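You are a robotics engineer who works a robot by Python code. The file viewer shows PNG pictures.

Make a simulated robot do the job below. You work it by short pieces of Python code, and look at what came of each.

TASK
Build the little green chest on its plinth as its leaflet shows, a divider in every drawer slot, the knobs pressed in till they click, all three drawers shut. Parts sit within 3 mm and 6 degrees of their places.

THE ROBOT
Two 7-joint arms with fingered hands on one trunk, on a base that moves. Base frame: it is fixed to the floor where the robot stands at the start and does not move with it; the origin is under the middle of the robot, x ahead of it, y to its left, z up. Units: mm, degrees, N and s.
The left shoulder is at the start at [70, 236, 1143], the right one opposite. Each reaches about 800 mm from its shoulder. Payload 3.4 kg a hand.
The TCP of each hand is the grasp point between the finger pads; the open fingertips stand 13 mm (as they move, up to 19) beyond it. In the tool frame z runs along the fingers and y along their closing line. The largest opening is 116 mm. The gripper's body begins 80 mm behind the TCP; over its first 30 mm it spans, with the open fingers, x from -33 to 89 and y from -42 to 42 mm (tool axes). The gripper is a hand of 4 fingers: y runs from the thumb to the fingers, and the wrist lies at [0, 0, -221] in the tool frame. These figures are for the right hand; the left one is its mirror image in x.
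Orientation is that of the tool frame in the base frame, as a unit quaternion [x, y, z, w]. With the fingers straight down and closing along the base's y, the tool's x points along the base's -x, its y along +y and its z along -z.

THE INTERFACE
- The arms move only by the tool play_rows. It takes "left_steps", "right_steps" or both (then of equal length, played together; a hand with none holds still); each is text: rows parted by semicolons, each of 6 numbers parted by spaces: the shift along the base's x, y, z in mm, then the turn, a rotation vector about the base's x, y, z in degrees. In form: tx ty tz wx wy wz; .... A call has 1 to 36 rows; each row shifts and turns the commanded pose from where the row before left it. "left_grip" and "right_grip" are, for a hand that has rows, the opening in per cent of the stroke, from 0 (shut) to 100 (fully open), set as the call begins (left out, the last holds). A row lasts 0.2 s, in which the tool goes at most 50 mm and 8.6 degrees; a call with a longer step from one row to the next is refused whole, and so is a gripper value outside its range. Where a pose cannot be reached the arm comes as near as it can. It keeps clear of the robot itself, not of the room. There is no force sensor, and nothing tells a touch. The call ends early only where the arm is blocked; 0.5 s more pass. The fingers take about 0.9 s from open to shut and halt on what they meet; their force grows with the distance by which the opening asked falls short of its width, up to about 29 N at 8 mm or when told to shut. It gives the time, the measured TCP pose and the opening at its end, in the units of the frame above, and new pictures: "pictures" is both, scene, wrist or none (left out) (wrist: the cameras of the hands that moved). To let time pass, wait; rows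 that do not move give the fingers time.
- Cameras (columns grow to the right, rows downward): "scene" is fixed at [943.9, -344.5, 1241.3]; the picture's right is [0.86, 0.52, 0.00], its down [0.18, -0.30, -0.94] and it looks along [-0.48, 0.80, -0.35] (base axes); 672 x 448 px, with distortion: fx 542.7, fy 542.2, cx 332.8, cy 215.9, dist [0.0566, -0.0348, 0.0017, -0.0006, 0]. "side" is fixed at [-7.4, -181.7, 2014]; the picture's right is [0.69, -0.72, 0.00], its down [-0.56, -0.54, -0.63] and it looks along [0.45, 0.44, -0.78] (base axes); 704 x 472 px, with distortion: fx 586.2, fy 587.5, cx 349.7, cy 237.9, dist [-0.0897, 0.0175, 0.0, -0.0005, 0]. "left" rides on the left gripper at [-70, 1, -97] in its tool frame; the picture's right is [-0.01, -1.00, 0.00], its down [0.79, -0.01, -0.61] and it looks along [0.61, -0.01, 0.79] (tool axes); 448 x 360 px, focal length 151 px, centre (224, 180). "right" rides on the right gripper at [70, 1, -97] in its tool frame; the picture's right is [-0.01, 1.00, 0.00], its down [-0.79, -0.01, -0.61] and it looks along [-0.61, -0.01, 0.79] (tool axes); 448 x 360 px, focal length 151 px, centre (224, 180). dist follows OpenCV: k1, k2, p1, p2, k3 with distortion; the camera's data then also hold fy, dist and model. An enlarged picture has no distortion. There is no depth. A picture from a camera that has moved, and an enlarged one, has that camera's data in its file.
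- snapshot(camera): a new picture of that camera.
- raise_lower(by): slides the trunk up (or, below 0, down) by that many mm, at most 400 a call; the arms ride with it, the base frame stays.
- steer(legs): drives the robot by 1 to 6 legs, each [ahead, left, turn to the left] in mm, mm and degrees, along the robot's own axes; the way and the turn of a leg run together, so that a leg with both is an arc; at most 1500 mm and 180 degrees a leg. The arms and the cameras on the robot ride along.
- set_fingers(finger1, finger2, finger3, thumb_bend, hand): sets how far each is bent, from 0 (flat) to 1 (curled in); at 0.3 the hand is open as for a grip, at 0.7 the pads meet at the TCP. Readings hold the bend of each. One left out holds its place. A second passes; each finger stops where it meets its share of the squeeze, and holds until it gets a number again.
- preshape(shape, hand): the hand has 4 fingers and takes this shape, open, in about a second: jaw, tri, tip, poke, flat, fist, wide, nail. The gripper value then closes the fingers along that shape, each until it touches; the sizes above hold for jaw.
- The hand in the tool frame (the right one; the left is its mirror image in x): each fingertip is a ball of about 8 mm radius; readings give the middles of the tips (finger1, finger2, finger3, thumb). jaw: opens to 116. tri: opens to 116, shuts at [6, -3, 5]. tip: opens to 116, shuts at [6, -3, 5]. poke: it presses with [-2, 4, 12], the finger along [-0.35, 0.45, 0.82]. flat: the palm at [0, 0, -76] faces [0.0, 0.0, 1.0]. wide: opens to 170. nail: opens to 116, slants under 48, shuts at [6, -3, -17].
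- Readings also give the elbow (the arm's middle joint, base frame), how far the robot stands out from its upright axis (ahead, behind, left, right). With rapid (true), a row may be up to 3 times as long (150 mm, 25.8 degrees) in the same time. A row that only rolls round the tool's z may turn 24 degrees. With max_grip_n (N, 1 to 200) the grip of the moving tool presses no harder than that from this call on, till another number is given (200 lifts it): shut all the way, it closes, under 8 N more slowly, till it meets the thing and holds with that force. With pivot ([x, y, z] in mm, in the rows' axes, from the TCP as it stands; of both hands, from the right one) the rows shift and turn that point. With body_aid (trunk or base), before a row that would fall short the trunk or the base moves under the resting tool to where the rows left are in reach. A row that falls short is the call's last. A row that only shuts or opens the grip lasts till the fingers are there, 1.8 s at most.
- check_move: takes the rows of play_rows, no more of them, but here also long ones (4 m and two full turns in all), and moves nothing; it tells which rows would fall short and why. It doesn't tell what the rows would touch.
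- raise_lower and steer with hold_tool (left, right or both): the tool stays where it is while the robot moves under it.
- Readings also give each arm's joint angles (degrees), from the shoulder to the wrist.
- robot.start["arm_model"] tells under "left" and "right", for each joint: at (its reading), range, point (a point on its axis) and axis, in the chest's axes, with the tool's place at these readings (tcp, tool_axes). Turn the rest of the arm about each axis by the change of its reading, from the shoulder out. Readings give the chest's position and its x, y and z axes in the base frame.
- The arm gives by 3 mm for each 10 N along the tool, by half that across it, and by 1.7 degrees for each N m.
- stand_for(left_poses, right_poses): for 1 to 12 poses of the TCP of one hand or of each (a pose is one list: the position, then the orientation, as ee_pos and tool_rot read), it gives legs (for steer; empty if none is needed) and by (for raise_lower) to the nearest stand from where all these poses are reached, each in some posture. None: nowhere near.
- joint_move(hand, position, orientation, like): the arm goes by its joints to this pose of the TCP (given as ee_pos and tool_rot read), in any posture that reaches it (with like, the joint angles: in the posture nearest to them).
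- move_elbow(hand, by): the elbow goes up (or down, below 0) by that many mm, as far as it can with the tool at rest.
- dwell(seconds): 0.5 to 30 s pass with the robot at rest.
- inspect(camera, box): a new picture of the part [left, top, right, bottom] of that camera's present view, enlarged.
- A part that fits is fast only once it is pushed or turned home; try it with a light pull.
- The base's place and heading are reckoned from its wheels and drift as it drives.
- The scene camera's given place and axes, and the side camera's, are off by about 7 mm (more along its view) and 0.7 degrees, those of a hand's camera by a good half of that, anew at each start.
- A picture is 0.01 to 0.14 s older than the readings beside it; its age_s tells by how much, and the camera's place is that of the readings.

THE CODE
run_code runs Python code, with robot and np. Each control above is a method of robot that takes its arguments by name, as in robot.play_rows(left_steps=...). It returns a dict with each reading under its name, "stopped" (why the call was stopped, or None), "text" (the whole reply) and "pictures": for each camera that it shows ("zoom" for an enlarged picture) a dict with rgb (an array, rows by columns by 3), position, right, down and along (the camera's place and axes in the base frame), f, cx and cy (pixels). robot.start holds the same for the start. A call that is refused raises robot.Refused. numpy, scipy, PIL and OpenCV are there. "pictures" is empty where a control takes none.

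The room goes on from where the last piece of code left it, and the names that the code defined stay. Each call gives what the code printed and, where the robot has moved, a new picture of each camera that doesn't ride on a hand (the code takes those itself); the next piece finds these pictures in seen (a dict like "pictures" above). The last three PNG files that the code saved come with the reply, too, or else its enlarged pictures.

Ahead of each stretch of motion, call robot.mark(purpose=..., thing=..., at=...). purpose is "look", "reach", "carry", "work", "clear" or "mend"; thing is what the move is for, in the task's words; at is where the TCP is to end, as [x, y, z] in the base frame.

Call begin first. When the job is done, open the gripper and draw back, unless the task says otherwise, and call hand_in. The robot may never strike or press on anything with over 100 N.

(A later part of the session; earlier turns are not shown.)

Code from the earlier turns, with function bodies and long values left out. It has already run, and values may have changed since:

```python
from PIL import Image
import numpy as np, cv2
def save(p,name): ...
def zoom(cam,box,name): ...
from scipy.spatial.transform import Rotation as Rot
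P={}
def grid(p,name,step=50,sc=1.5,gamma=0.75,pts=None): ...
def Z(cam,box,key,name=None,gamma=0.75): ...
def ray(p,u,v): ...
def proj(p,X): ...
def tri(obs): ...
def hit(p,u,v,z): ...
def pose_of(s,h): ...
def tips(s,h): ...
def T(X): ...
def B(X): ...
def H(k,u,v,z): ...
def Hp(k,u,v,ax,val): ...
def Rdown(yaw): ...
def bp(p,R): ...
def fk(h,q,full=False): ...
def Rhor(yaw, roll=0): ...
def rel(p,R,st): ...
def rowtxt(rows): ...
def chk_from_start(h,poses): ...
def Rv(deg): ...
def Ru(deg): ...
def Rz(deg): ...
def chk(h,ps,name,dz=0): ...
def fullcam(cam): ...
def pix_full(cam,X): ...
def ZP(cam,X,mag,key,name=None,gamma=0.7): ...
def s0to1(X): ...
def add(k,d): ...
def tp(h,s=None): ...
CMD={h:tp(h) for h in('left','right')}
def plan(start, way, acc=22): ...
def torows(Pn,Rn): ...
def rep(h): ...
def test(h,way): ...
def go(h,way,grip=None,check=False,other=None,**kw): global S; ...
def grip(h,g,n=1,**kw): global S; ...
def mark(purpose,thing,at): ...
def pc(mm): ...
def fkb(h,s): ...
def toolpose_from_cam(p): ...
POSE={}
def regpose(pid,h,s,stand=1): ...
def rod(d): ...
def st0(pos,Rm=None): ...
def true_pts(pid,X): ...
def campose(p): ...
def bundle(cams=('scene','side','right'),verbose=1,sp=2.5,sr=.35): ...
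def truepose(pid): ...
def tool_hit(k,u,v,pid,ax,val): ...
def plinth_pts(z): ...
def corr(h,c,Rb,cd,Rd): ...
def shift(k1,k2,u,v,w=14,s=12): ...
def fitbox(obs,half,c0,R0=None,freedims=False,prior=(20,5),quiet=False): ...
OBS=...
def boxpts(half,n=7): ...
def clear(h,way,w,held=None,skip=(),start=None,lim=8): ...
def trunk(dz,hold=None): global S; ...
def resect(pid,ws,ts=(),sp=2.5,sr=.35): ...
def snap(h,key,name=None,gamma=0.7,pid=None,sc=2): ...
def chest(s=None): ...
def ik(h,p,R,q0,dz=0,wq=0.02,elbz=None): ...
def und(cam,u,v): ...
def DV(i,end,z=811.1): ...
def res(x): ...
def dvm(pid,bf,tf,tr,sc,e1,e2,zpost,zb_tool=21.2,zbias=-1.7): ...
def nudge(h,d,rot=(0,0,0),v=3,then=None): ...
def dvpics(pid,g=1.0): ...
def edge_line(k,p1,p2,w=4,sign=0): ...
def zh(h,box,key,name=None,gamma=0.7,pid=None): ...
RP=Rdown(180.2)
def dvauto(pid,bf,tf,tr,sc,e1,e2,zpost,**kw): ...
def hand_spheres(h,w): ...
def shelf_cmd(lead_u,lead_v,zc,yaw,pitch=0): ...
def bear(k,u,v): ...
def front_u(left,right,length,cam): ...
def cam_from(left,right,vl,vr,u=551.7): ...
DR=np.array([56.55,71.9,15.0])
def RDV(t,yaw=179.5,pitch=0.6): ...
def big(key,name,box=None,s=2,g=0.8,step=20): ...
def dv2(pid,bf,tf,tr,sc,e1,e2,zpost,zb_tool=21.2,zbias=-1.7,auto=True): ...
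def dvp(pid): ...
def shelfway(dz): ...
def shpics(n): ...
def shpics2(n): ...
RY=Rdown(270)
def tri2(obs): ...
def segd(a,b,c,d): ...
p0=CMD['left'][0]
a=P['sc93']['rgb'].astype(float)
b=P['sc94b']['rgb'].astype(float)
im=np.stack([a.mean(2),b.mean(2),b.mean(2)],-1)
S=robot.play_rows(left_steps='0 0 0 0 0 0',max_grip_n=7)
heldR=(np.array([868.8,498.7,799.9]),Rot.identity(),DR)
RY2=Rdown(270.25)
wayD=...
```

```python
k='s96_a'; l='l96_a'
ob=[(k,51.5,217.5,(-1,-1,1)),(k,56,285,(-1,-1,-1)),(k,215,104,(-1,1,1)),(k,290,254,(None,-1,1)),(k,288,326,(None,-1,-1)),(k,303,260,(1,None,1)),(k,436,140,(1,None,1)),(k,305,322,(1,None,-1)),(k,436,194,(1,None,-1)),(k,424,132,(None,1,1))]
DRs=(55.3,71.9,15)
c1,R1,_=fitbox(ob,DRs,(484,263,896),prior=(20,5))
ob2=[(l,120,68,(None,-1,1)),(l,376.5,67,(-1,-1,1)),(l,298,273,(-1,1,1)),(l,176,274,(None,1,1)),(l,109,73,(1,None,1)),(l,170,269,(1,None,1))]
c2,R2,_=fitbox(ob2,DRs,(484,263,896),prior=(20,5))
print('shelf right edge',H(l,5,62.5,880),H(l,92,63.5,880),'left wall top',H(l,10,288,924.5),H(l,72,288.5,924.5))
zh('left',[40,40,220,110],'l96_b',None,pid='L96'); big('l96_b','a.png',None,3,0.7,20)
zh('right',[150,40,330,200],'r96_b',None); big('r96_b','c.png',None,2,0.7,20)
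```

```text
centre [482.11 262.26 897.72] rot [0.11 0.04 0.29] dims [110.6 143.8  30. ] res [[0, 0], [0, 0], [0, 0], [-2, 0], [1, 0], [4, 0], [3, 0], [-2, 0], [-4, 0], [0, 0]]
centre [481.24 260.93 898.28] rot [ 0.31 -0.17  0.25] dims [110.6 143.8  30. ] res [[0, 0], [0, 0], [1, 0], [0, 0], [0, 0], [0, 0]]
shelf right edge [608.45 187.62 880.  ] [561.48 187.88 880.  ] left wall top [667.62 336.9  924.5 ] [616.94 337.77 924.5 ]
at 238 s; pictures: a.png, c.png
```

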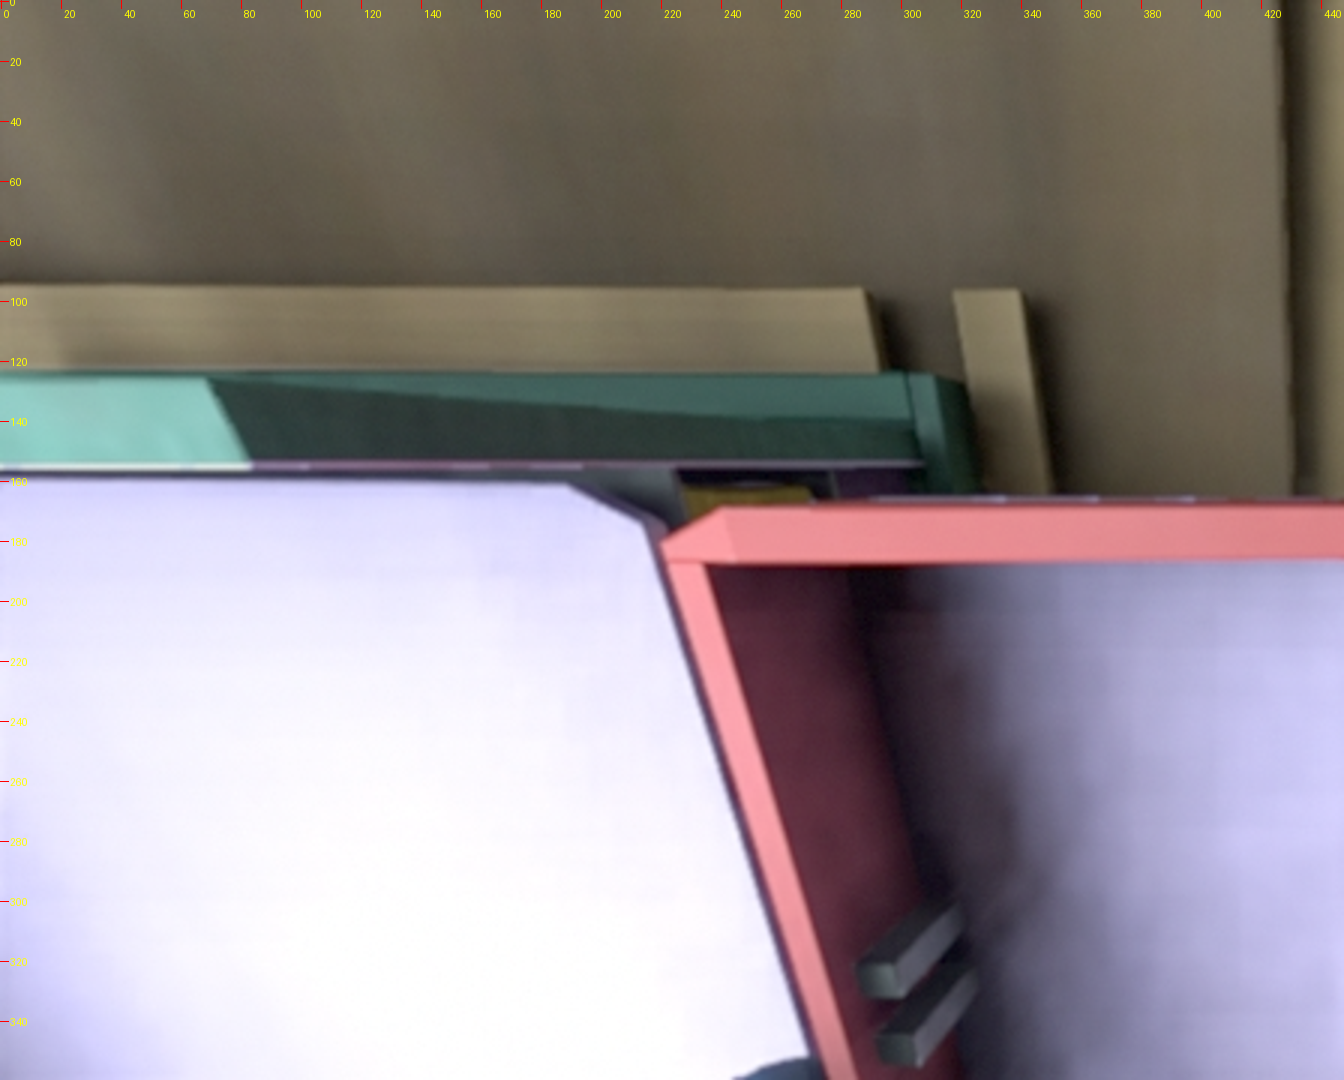

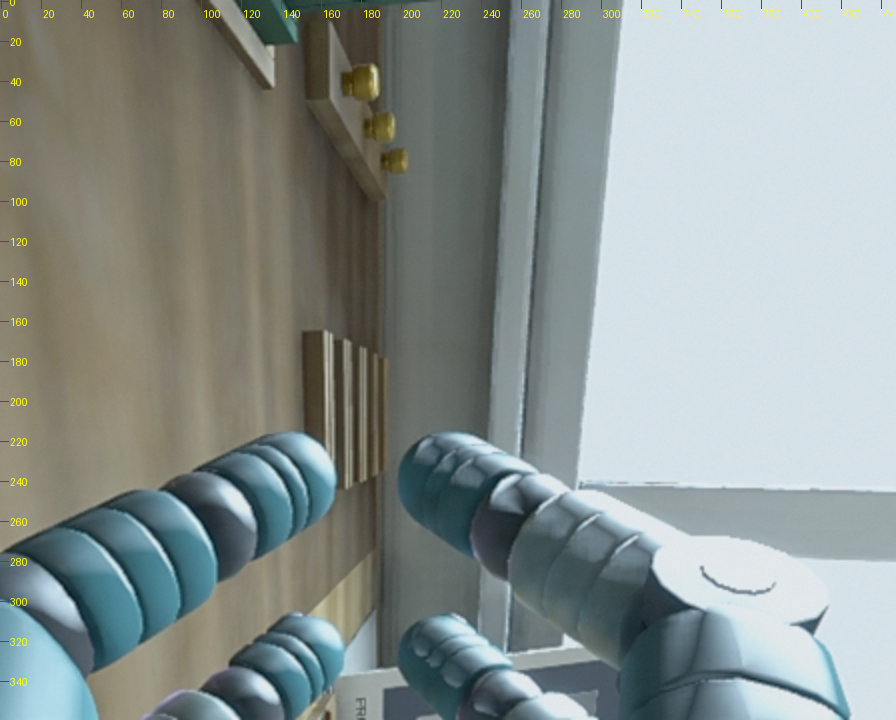

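```python
print('right wall inner',H('l96_b',40,155.5,924.5),'drawer right',H('l96_b',250,168,912.7))
p,R=CMD['left']
way=[(p+[26,0.3,-0.5],R,12,3),(p+[86,0.6,-1.0],R,22,5),(p+[99,0.7,-2.0],R,10)]
go('left',way,check=True)
regpose('L97','left',S); print(S['left_fingertips'])
ZP('scene',B(np.array([580,262,900.])),5,'s97_a',None); big('s97_a','b.png',None,2,0.7,40)
zh('left',[40,20,400,300],'l97_a',None,pid='L97'); big('l97_a','a.png',None,2,0.7,20)
```

```text
right wall inner [561.08 187.51 924.5 ] drawer right [529.71 189.36 912.7 ]
left t 239.8 tcp [581.45 261.78 911.9 ] err [-1.55 -1.52  0.4 ] rot err [-0.07  0.09 -0.38] w 112.3 q [82.0, 10.3, -93.0, 109.4, 81.1, -88.4, 98.9] elb [ 601.  568. 1147.] chest z 1185.2 
[[-18.5, 60.6, 6.0], [18.5, 59.9, 5.9], [19.0, -63.6, 5.1], [-19.0, -62.8, 5.7]]
at 240 s; pictures: scene, side, b.png, a.png
```

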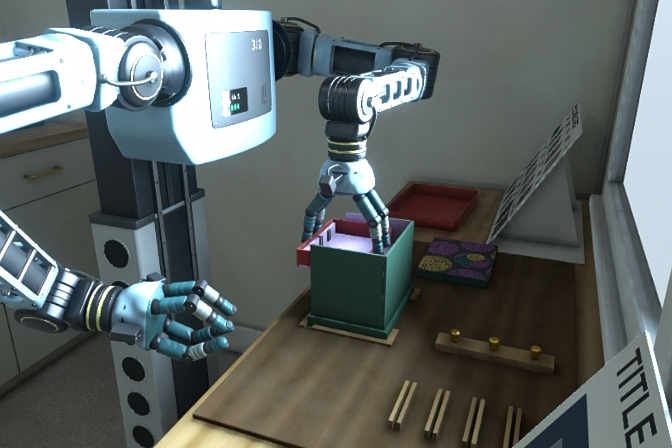

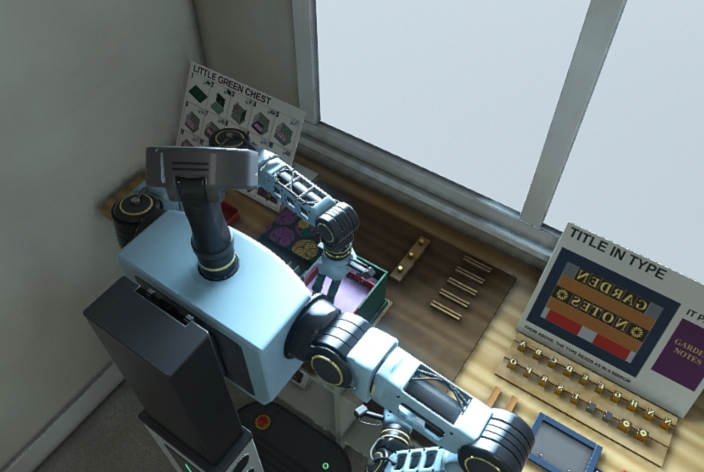

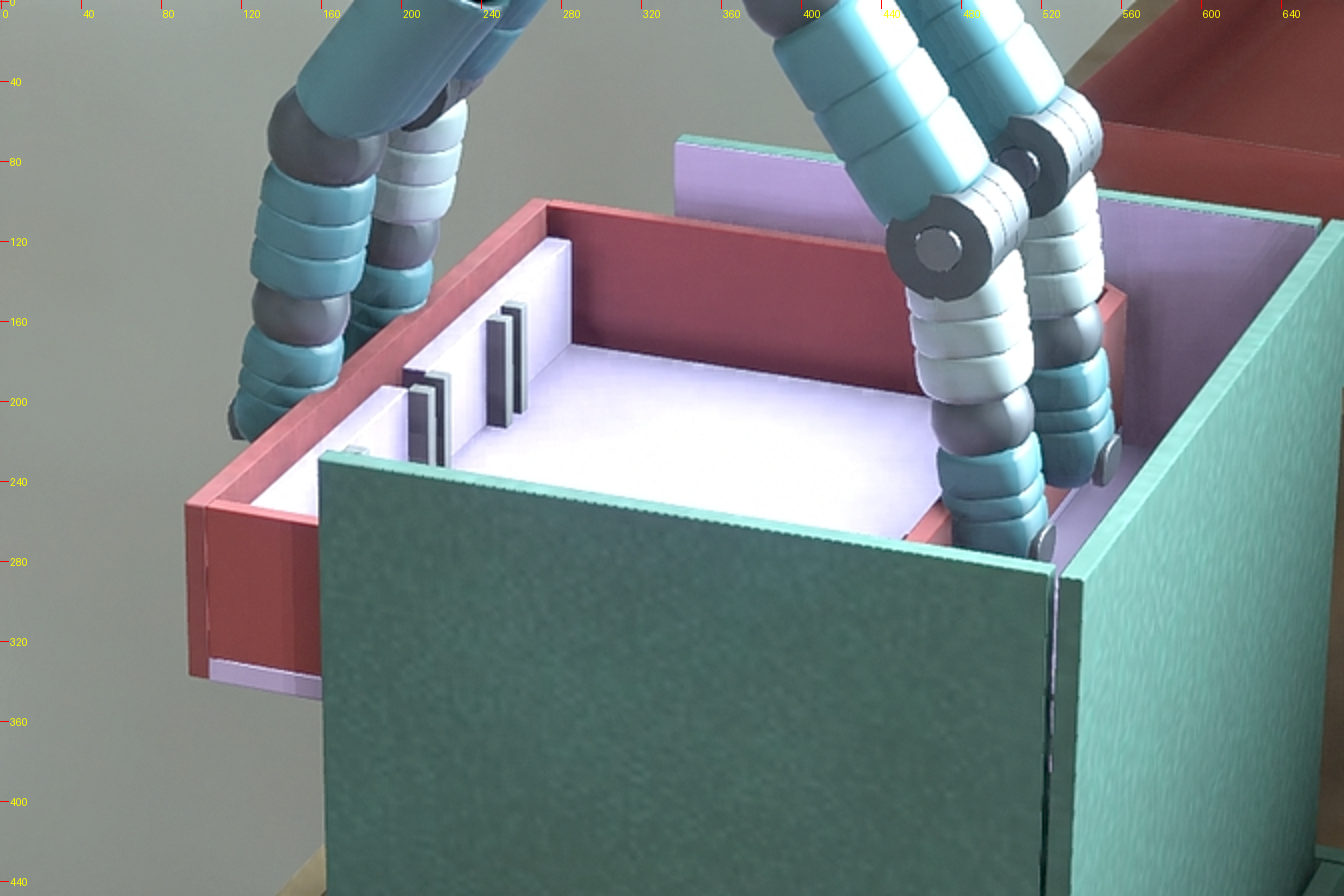

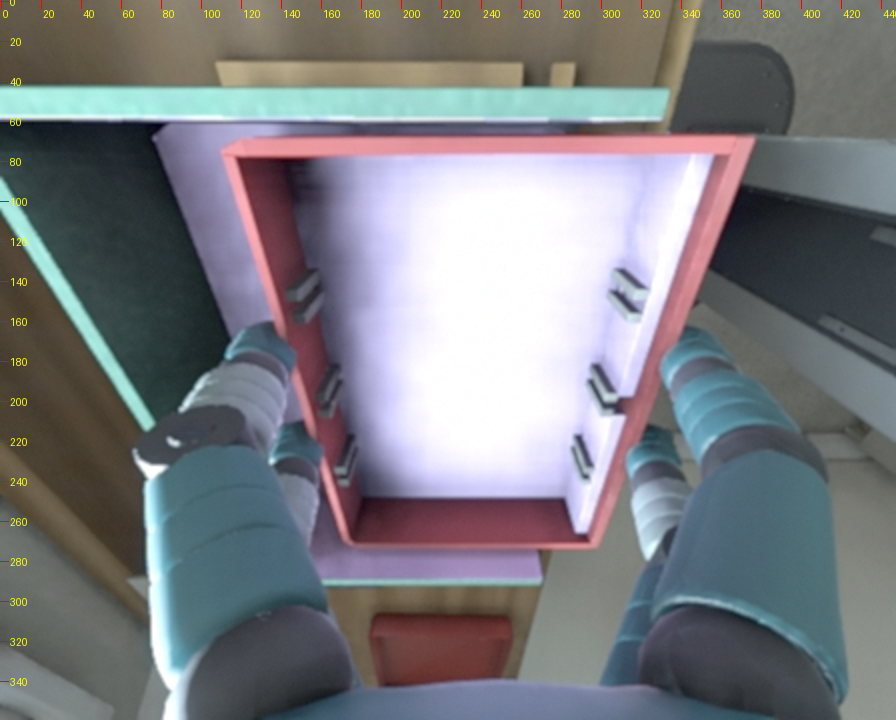

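```python
print(Hp('s97_a',95,337,1,191.8),Hp('s97_a',92.5,251.5,1,191.8))
print('back top',Hp('s97_a',530,288,1,186),Hp('s97_a',541,289.5,1,186),'side top rear',Hp('s97_a',524,287,1,186),'side front',Hp('s97_a',159,229.5,1,186))
zb=Hp('s97_a',95,337,1,191.8)[2]; p,R=CMD['left']
dz=-float(np.clip(zb-880.2,0,2.5)); print(dz)
if dz<-0.4: go('left',[(p+[0,0,dz],R,3)])
grip('left',72,n=1,max_grip_n=200)
regpose('L98','left',S)
ZP('scene',B(np.array([580,262,900.])),5,'s98_a',None); big('s98_a','b.png',None,2,0.7,40)
```

```text
[525.74 191.8  881.14] [525.84 191.8  910.58]
back top [669.42 186.   924.66] [672.73 186.   924.74] side top rear [667.61 186.   924.67] side front [551.59 186.   924.43]
-0.9375315308404879
left t 240.0 tcp [581.53 261.66 911.8 ] err [-1.47 -1.64  1.24] rot err [-0.07  0.09 -0.38] w 112.3 q [82.0, 10.3, -93.0, 109.4, 81.1, -88.4, 99.0] elb [ 601.  568. 1147.] chest z 1185.2 
left t 241.5 tcp [582.42 262.12 910.7 ] err [-0.58 -1.18  0.14] rot err [-0.07  0.09 -0.38] w 121.8 q [82.7, 10.2, -93.8, 109.3, 81.5, -87.6, 99.1] elb [ 600.  567. 1151.] chest z 1185.7 
tips [[-19.4, 68.2, 2.7], [19.3, 69.4, 3.0], [18.9, -69.4, 2.1], [-19.4, -69.1, 2.7]] bend [0.27, 0.27, 0.27, 0.3]
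at 242 s; pictures: scene, side, b.png
```

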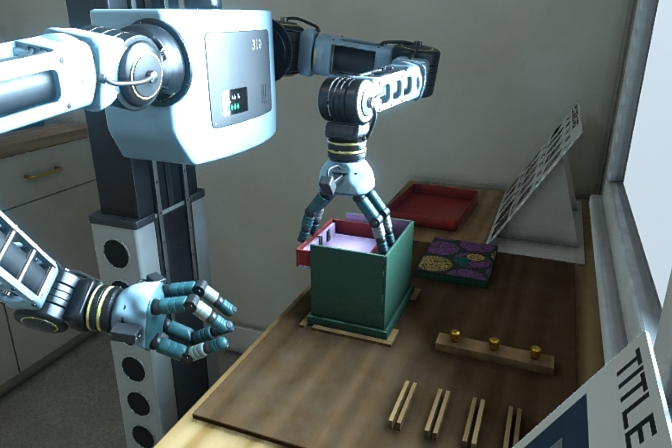

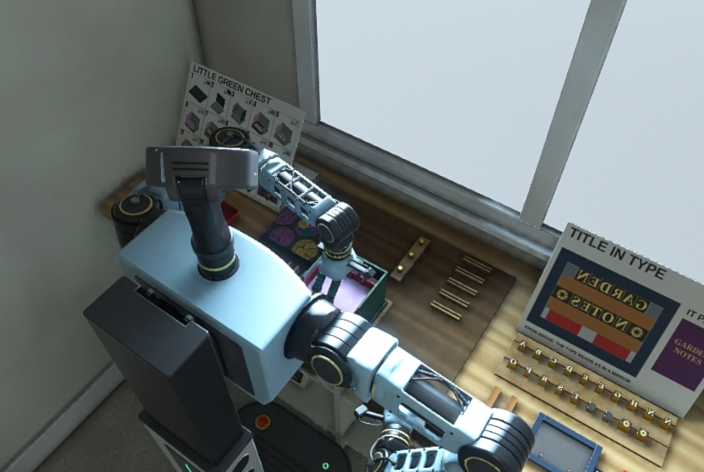

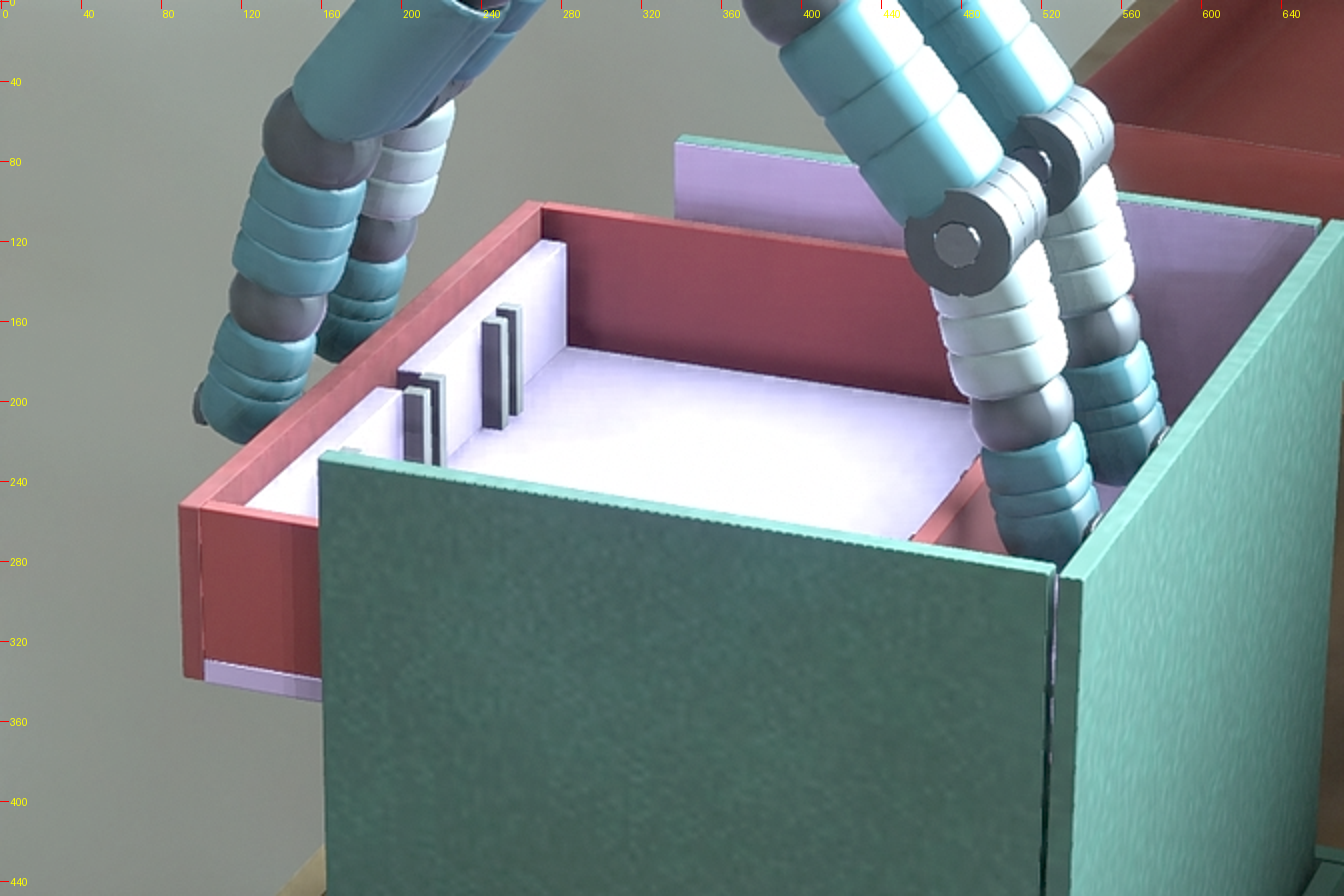

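```python
p,R=CMD['left']; v=p[1]
mark('work','red drawer',(477.5,v,902))
way=[(p+[0,0,27],R,22,8),((440,v,p[2]+27),R,48,12),((439,v,902),R,25,6),((452,v,902),R,10,2),((472,v,902),R,12,2),((477.3,v,902),R,4)]
go('left',way,check=True)
regpose('L99','left',S)
ZP('scene',B(np.array([580,262,900.])),5,'s99_a',None); big('s99_a','b.png',None,2,0.7,40)
zh('left',[40,40,220,184],'l99_b',None,pid='L99'); big('l99_b','a.png',None,2,0.7,20)
```

```text
left t 244.3 tcp [476.48 261.84 900.5 ] err [-0.82 -1.46 -1.5 ] rot err [-0.07  0.09 -0.38] w 121.4 q [81.3, 4.8, -98.0, 123.9, 78.0, -87.6, 119.5] elb [ 601.  541. 1141.] chest z 1185.9
at 244 s; pictures: scene, side, b.png, a.png
```

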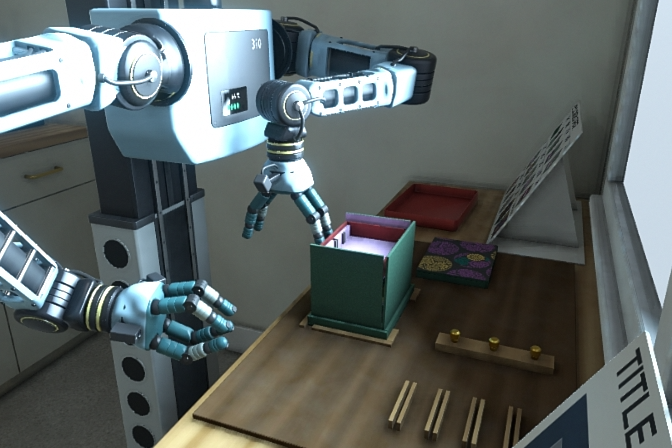

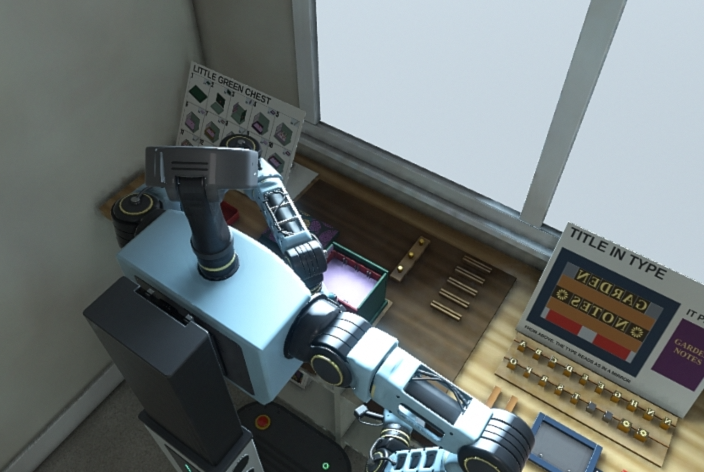

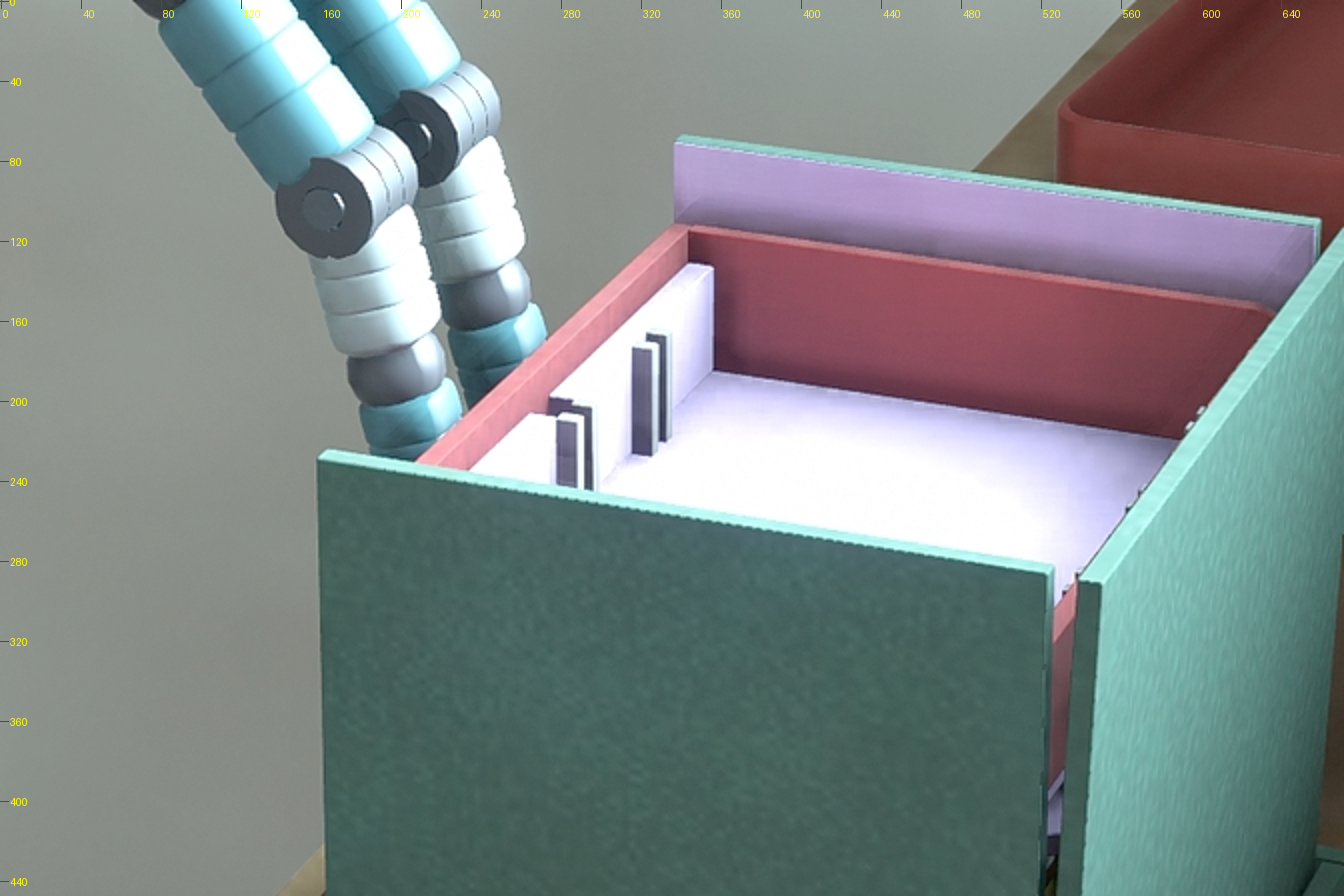

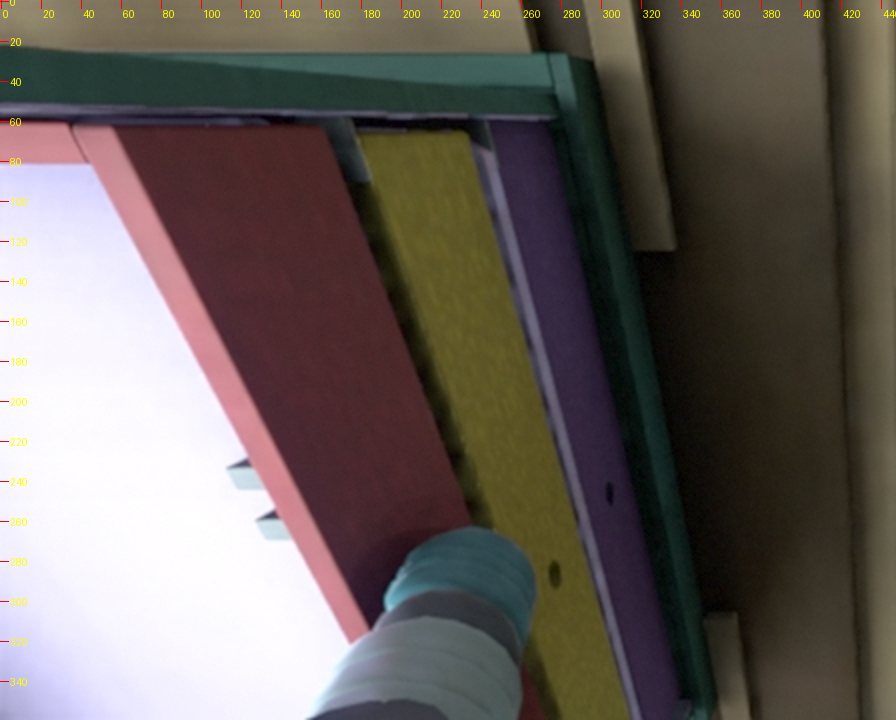

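```python
print('back top',Hp('s99_a',540,290,1,186),Hp('s99_a',550.5,291.5,1,186),'red front left',H('s99_a',337.5,112,910))
OBS['yellowIn']=([552,191,841.6],[667,335.5,910]); OBS['back']=([666.8,186,792],[677,342,924.6])
p,R=CMD['left']
mark('reach','divider',(584.5,449.8,810))
way=[(p+[-10,4,3],R,20,5),((478,370,905),Rdown(232),48,40),((570,446,885),Rdown(186),48,30),((584.5,449.9,827),RP,25)]
clear('left',way[:1],122,lim=15); clear('left',way,60,lim=15); clear('left',way,5.4,lim=15)
go('left',way,grip=3.2,check=True)
regpose('L100','left',S); zh('left',[150,80,310,230],'l100_a',None,pid='L100'); big('l100_a','a.png',None,2)
ZP('side',B(np.array([620,270,890.])),6,'sd100','b.png',0.7)
```

```text
back top [672.43 186.   924.53] [675.58 186.   924.58] red front left [552.52 335.02 910.  ]
1 rows; close: ['hand-yellowIn -2.7 @0%']
14 rows; close: ['hand-dv0 7.4 @100%', 'hand-dv1 7.0 @100%']
14 rows; close: ['hand-dv1 8.3 @100%', 'hand-dv2 5.1 @100%']
left t 247.7 tcp [582.72 449.64 826.3 ] err [-1.78 -0.26 -0.7 ] rot err [0.35 0.09 0.14] w 3.9 q [87.5, 46.7, -116.4, 128.8, 70.1, -69.7, -3.9] elb [ 533.  726. 1163.] chest z 1185.0
at 248 s; pictures: scene, side, a.png, b.png
```

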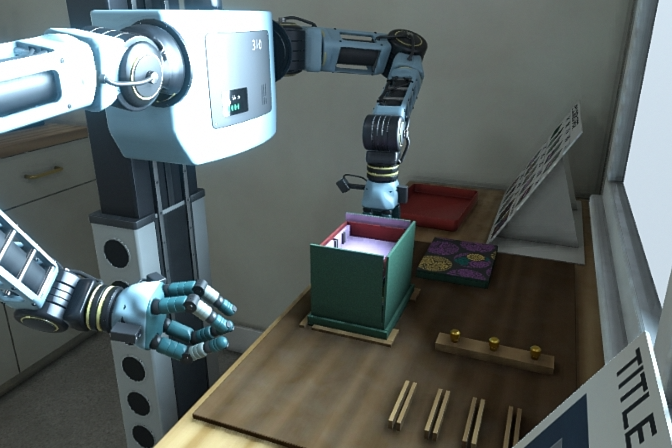

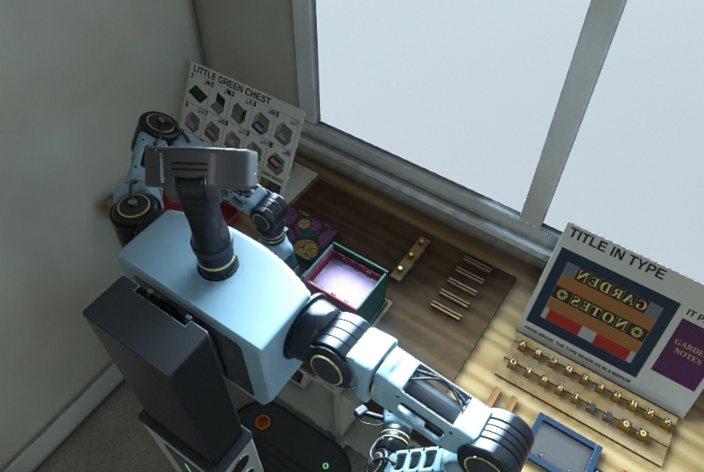

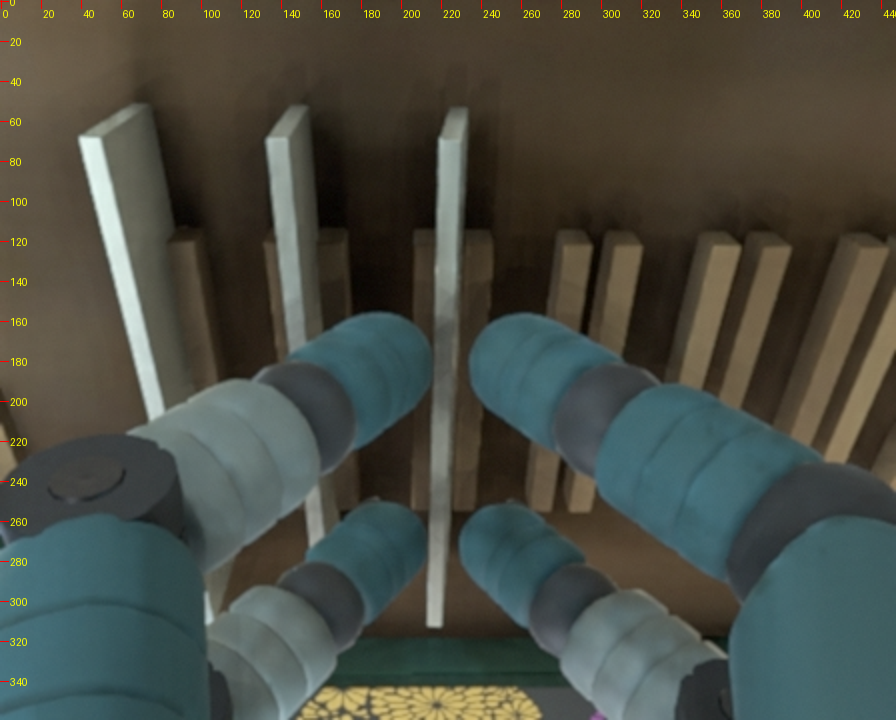

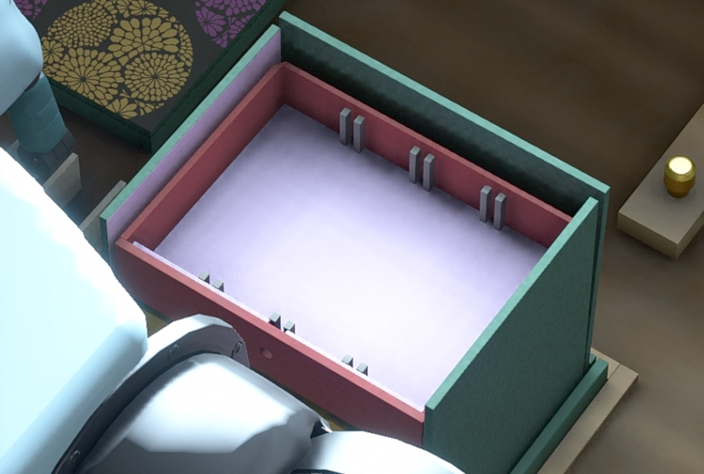

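```python
print([H('sd100',*uv,903.3).round(1) for uv in ((352,113),(422,152.5),(493,191))], H('sd',492,218,864.9))
go('left',[((585,449.3,810),RP,10)])
grip('left',0,n=2,max_grip_n=5)
OBS.pop('dv2',None)
def carry_dv(vd,vs,tilt,yaw,pid,u=612.0):
    p0=CMD['left'][0]; heldD=(np.array([583.5,vd,799.1]),Rot.identity(),(50,1.5,12)); Rt=RDV(tilt,yaw); vc=vs+1.3-21.2*np.sin(np.radians(tilt))
    way=[(p0+[0,0,16],RP,14,5),(p0+[0,-1,95],RP,45,35),((594,min(vd-20,392),966),RDV(0,180),48,35),((609,vc,968),Rt,40,18),((u,vc,935),Rt,16)]
    clear('left',way,1,held=heldD,skip=('mat','table'),lim=12)
    if test('left',way) and S['left_width']<2:
        mark('carry','divider',(613,vc,907)); go('left',way); dvp(pid)
carry_dv(450.2,298.4,3,180.4,'L101')
```

```text
[array([661.7, 298.8, 903.3]), array([661.3, 264.4, 903.3]), array([661.5, 230.6, 903.3])] [662.95 230.57 864.9 ]
left t 248.8 tcp [583.66 448.57 810.8 ] err [-1.34 -0.73  0.8 ] rot err [0.35 0.09 0.26] w 3.9 q [85.4, 45.6, -117.3, 126.9, 67.7, -68.2, -3.5] elb [ 535.  722. 1155.] chest z 1185.0 
left t 249.5 tcp [583.71 448.87 810.6 ] err [-1.29 -0.43  0.6 ] rot err [0.35 0.09 0.14] w 0.0 q [85.4, 45.6, -117.4, 126.9, 67.8, -68.2, -3.6] elb [ 535.  722. 1155.] chest z 1185.0 
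tips [[-19.0, 7.6, 5.0], [19.5, 6.8, 4.3], [19.3, -8.0, 5.1], [-19.6, -7.4, 4.6]] bend [0.7, 0.7, 0.7, 0.7]
10 rows; close: ['hand-dv1 0.3 @0%', 'hand-yellowIn 11.1 @100%', 'held-back 6.4 @100%', 'held-yellowIn 1.6 @100%']
10 rows
every row is in reach
left t 252.0 tcp [610.36 296.66 935.5 ] err [-1.64 -1.93  0.5 ] rot err [ 0.15 -0.04  0.15] w 0.0 q [97.2, 14.0, -101.4, 109.1, 94.1, -81.6, 4.1] elb [ 602.  589. 1214.] chest z 1185.5
at 252 s; pictures: scene, side, a.png, b.png, c.png
```

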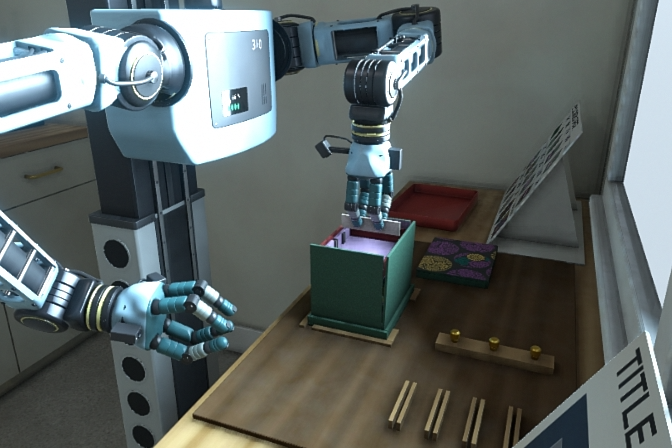

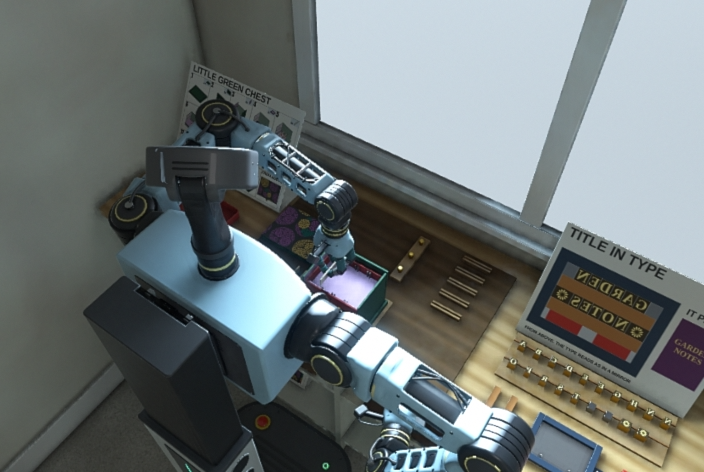

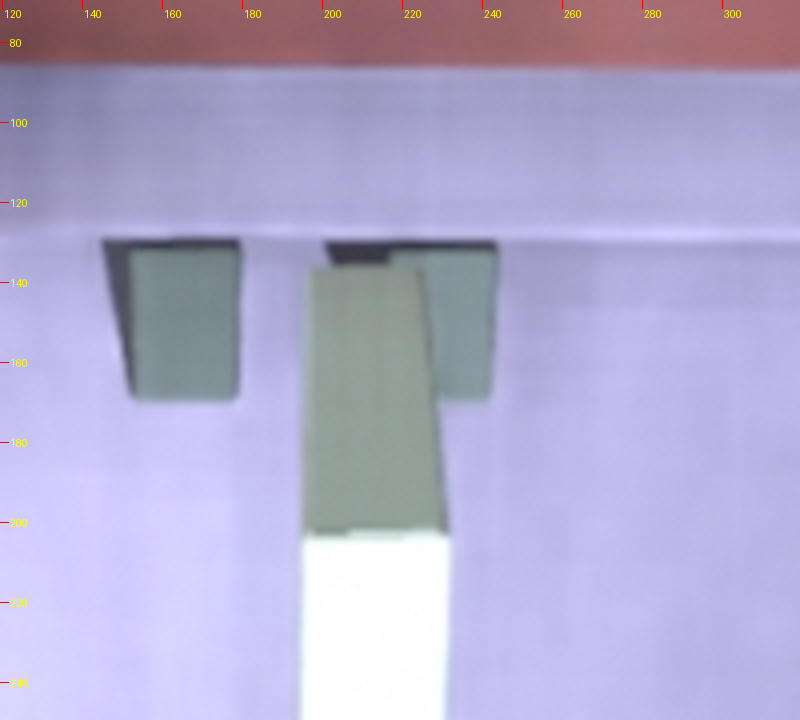

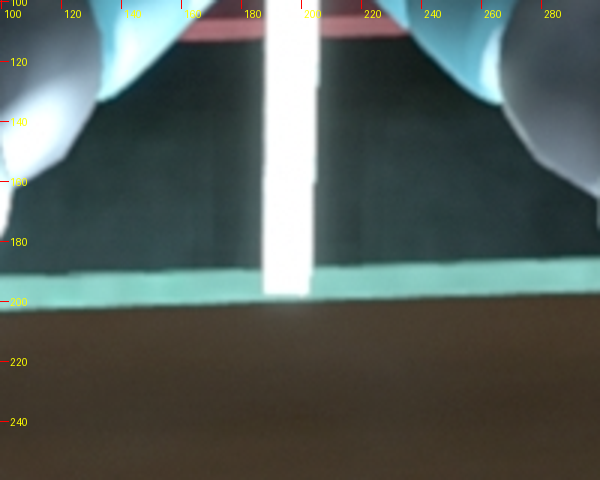

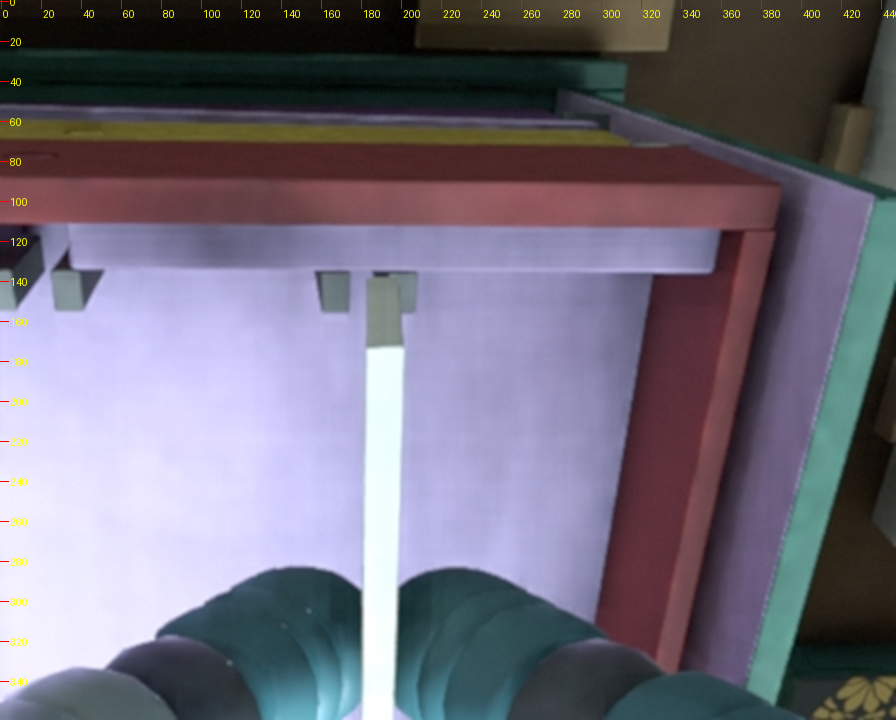

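```python
BF,BR,SC=dv2('L101',(210.5,136),(213,202.5),(195,197.5),(198,130.5),(40,110.7),(355,113),903.3)
```

```text
BF [560.8 298.6 913.2] BR [661.5 300.9 912.3] SC [562.1 298.2 903.3] len 100.7 tilt 4.8 drawer yaw 0.06 edge u 556.8
over posts 9.9/9.0 gap u -1.29 lat front 0.37 rear 2.61 yaw 1.28 (with yaw .25: 1.10)
at 252 s; pictures: none, as the robot has not moved
```

```python
nudge('left',np.array([1.9,-1.45,-1.0]),(0,0,-1.25),3,then=(0,0,-5))
dvp('L102')
```

```text
left t 253.4 tcp [611.95 295.19 929.5 ] err [-1.95 -1.95  0.5 ] rot err [0.38 0.08 0.25] w 0.0 q [96.5, 13.5, -101.9, 108.1, 93.5, -81.4, 2.5] elb [ 601.  587. 1212.] chest z 1185.5
at 253 s; pictures: scene, side, a.png, b.png, c.png
```

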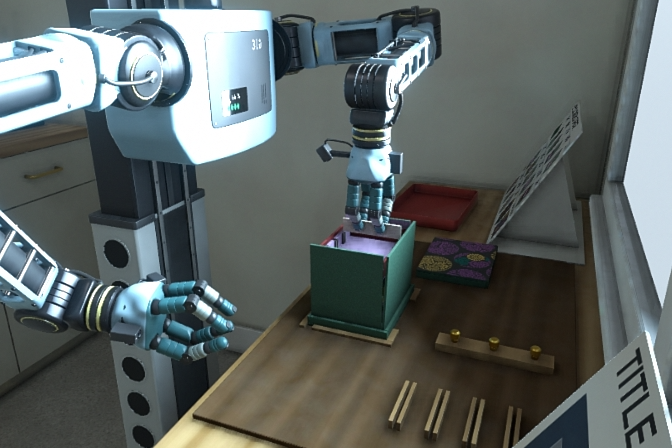

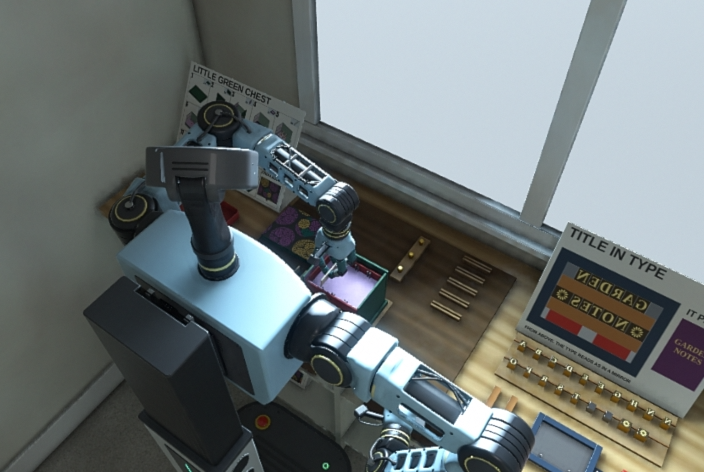

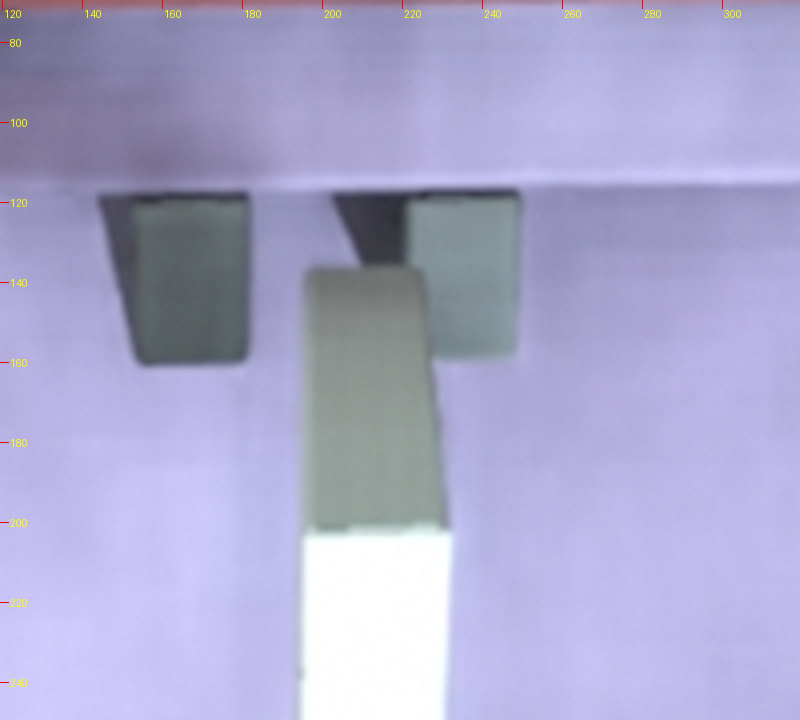

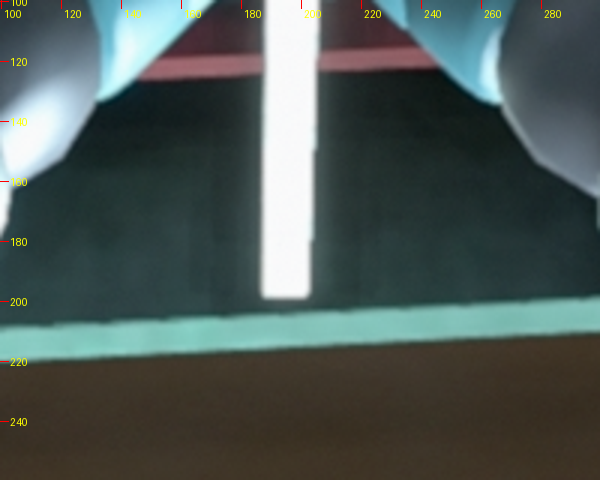

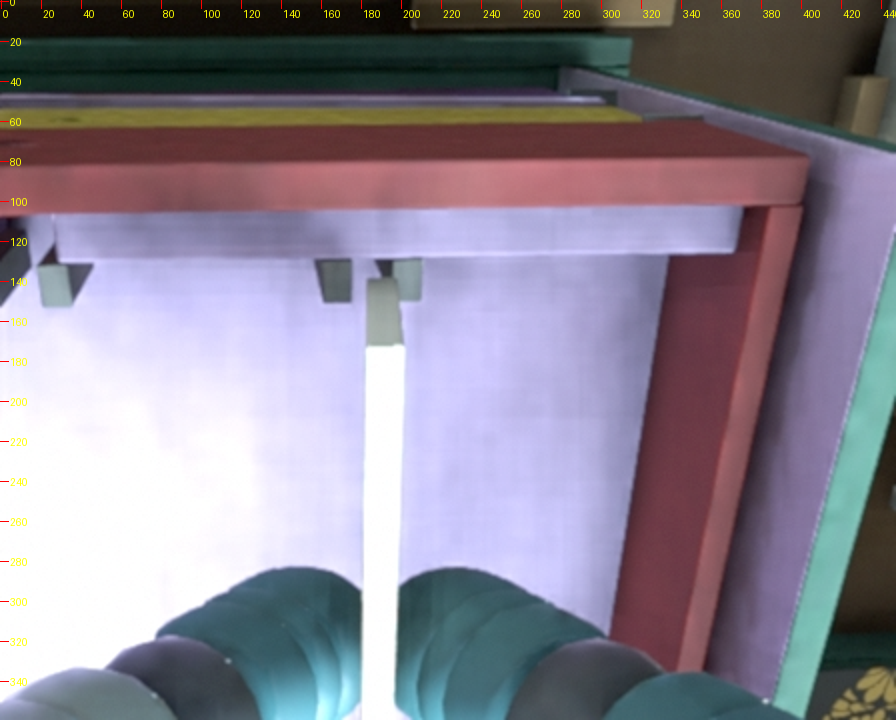

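```python
BF,BR,SC=dv2('L102',(210.5,136),(213,202),(194.5,198),(201,118),(40,105.5),(365,102),903.3)
```

```text
BF [562.4 298.2 907.3] BR [663.3 298.4 906.2] SC [561.5 297.6 903.3] len 100.9 tilt 5.1 drawer yaw 0.03 edge u 556.2
over posts 4.0/2.9 gap u 0.96 lat front 0.60 rear 0.79 yaw 0.11 (with yaw .25: -0.11)
at 253 s; pictures: none, as the robot has not moved
```

```python
nudge('left',np.array([-0.3,-0.7,-0.7]),(0,0,0),2,then=(0,0,-7))
dvp('L103')
```

```text
left t 254.7 tcp [612.78 295.35 920.6 ] err [-0.82 -1.09 -0.7 ] rot err [0.38 0.08 0.25] w 0.0 q [95.7, 13.1, -102.6, 107.8, 92.5, -80.7, 2.7] elb [ 604.  584. 1209.] chest z 1185.5
at 255 s; pictures: scene, side, a.png, b.png, c.png
```

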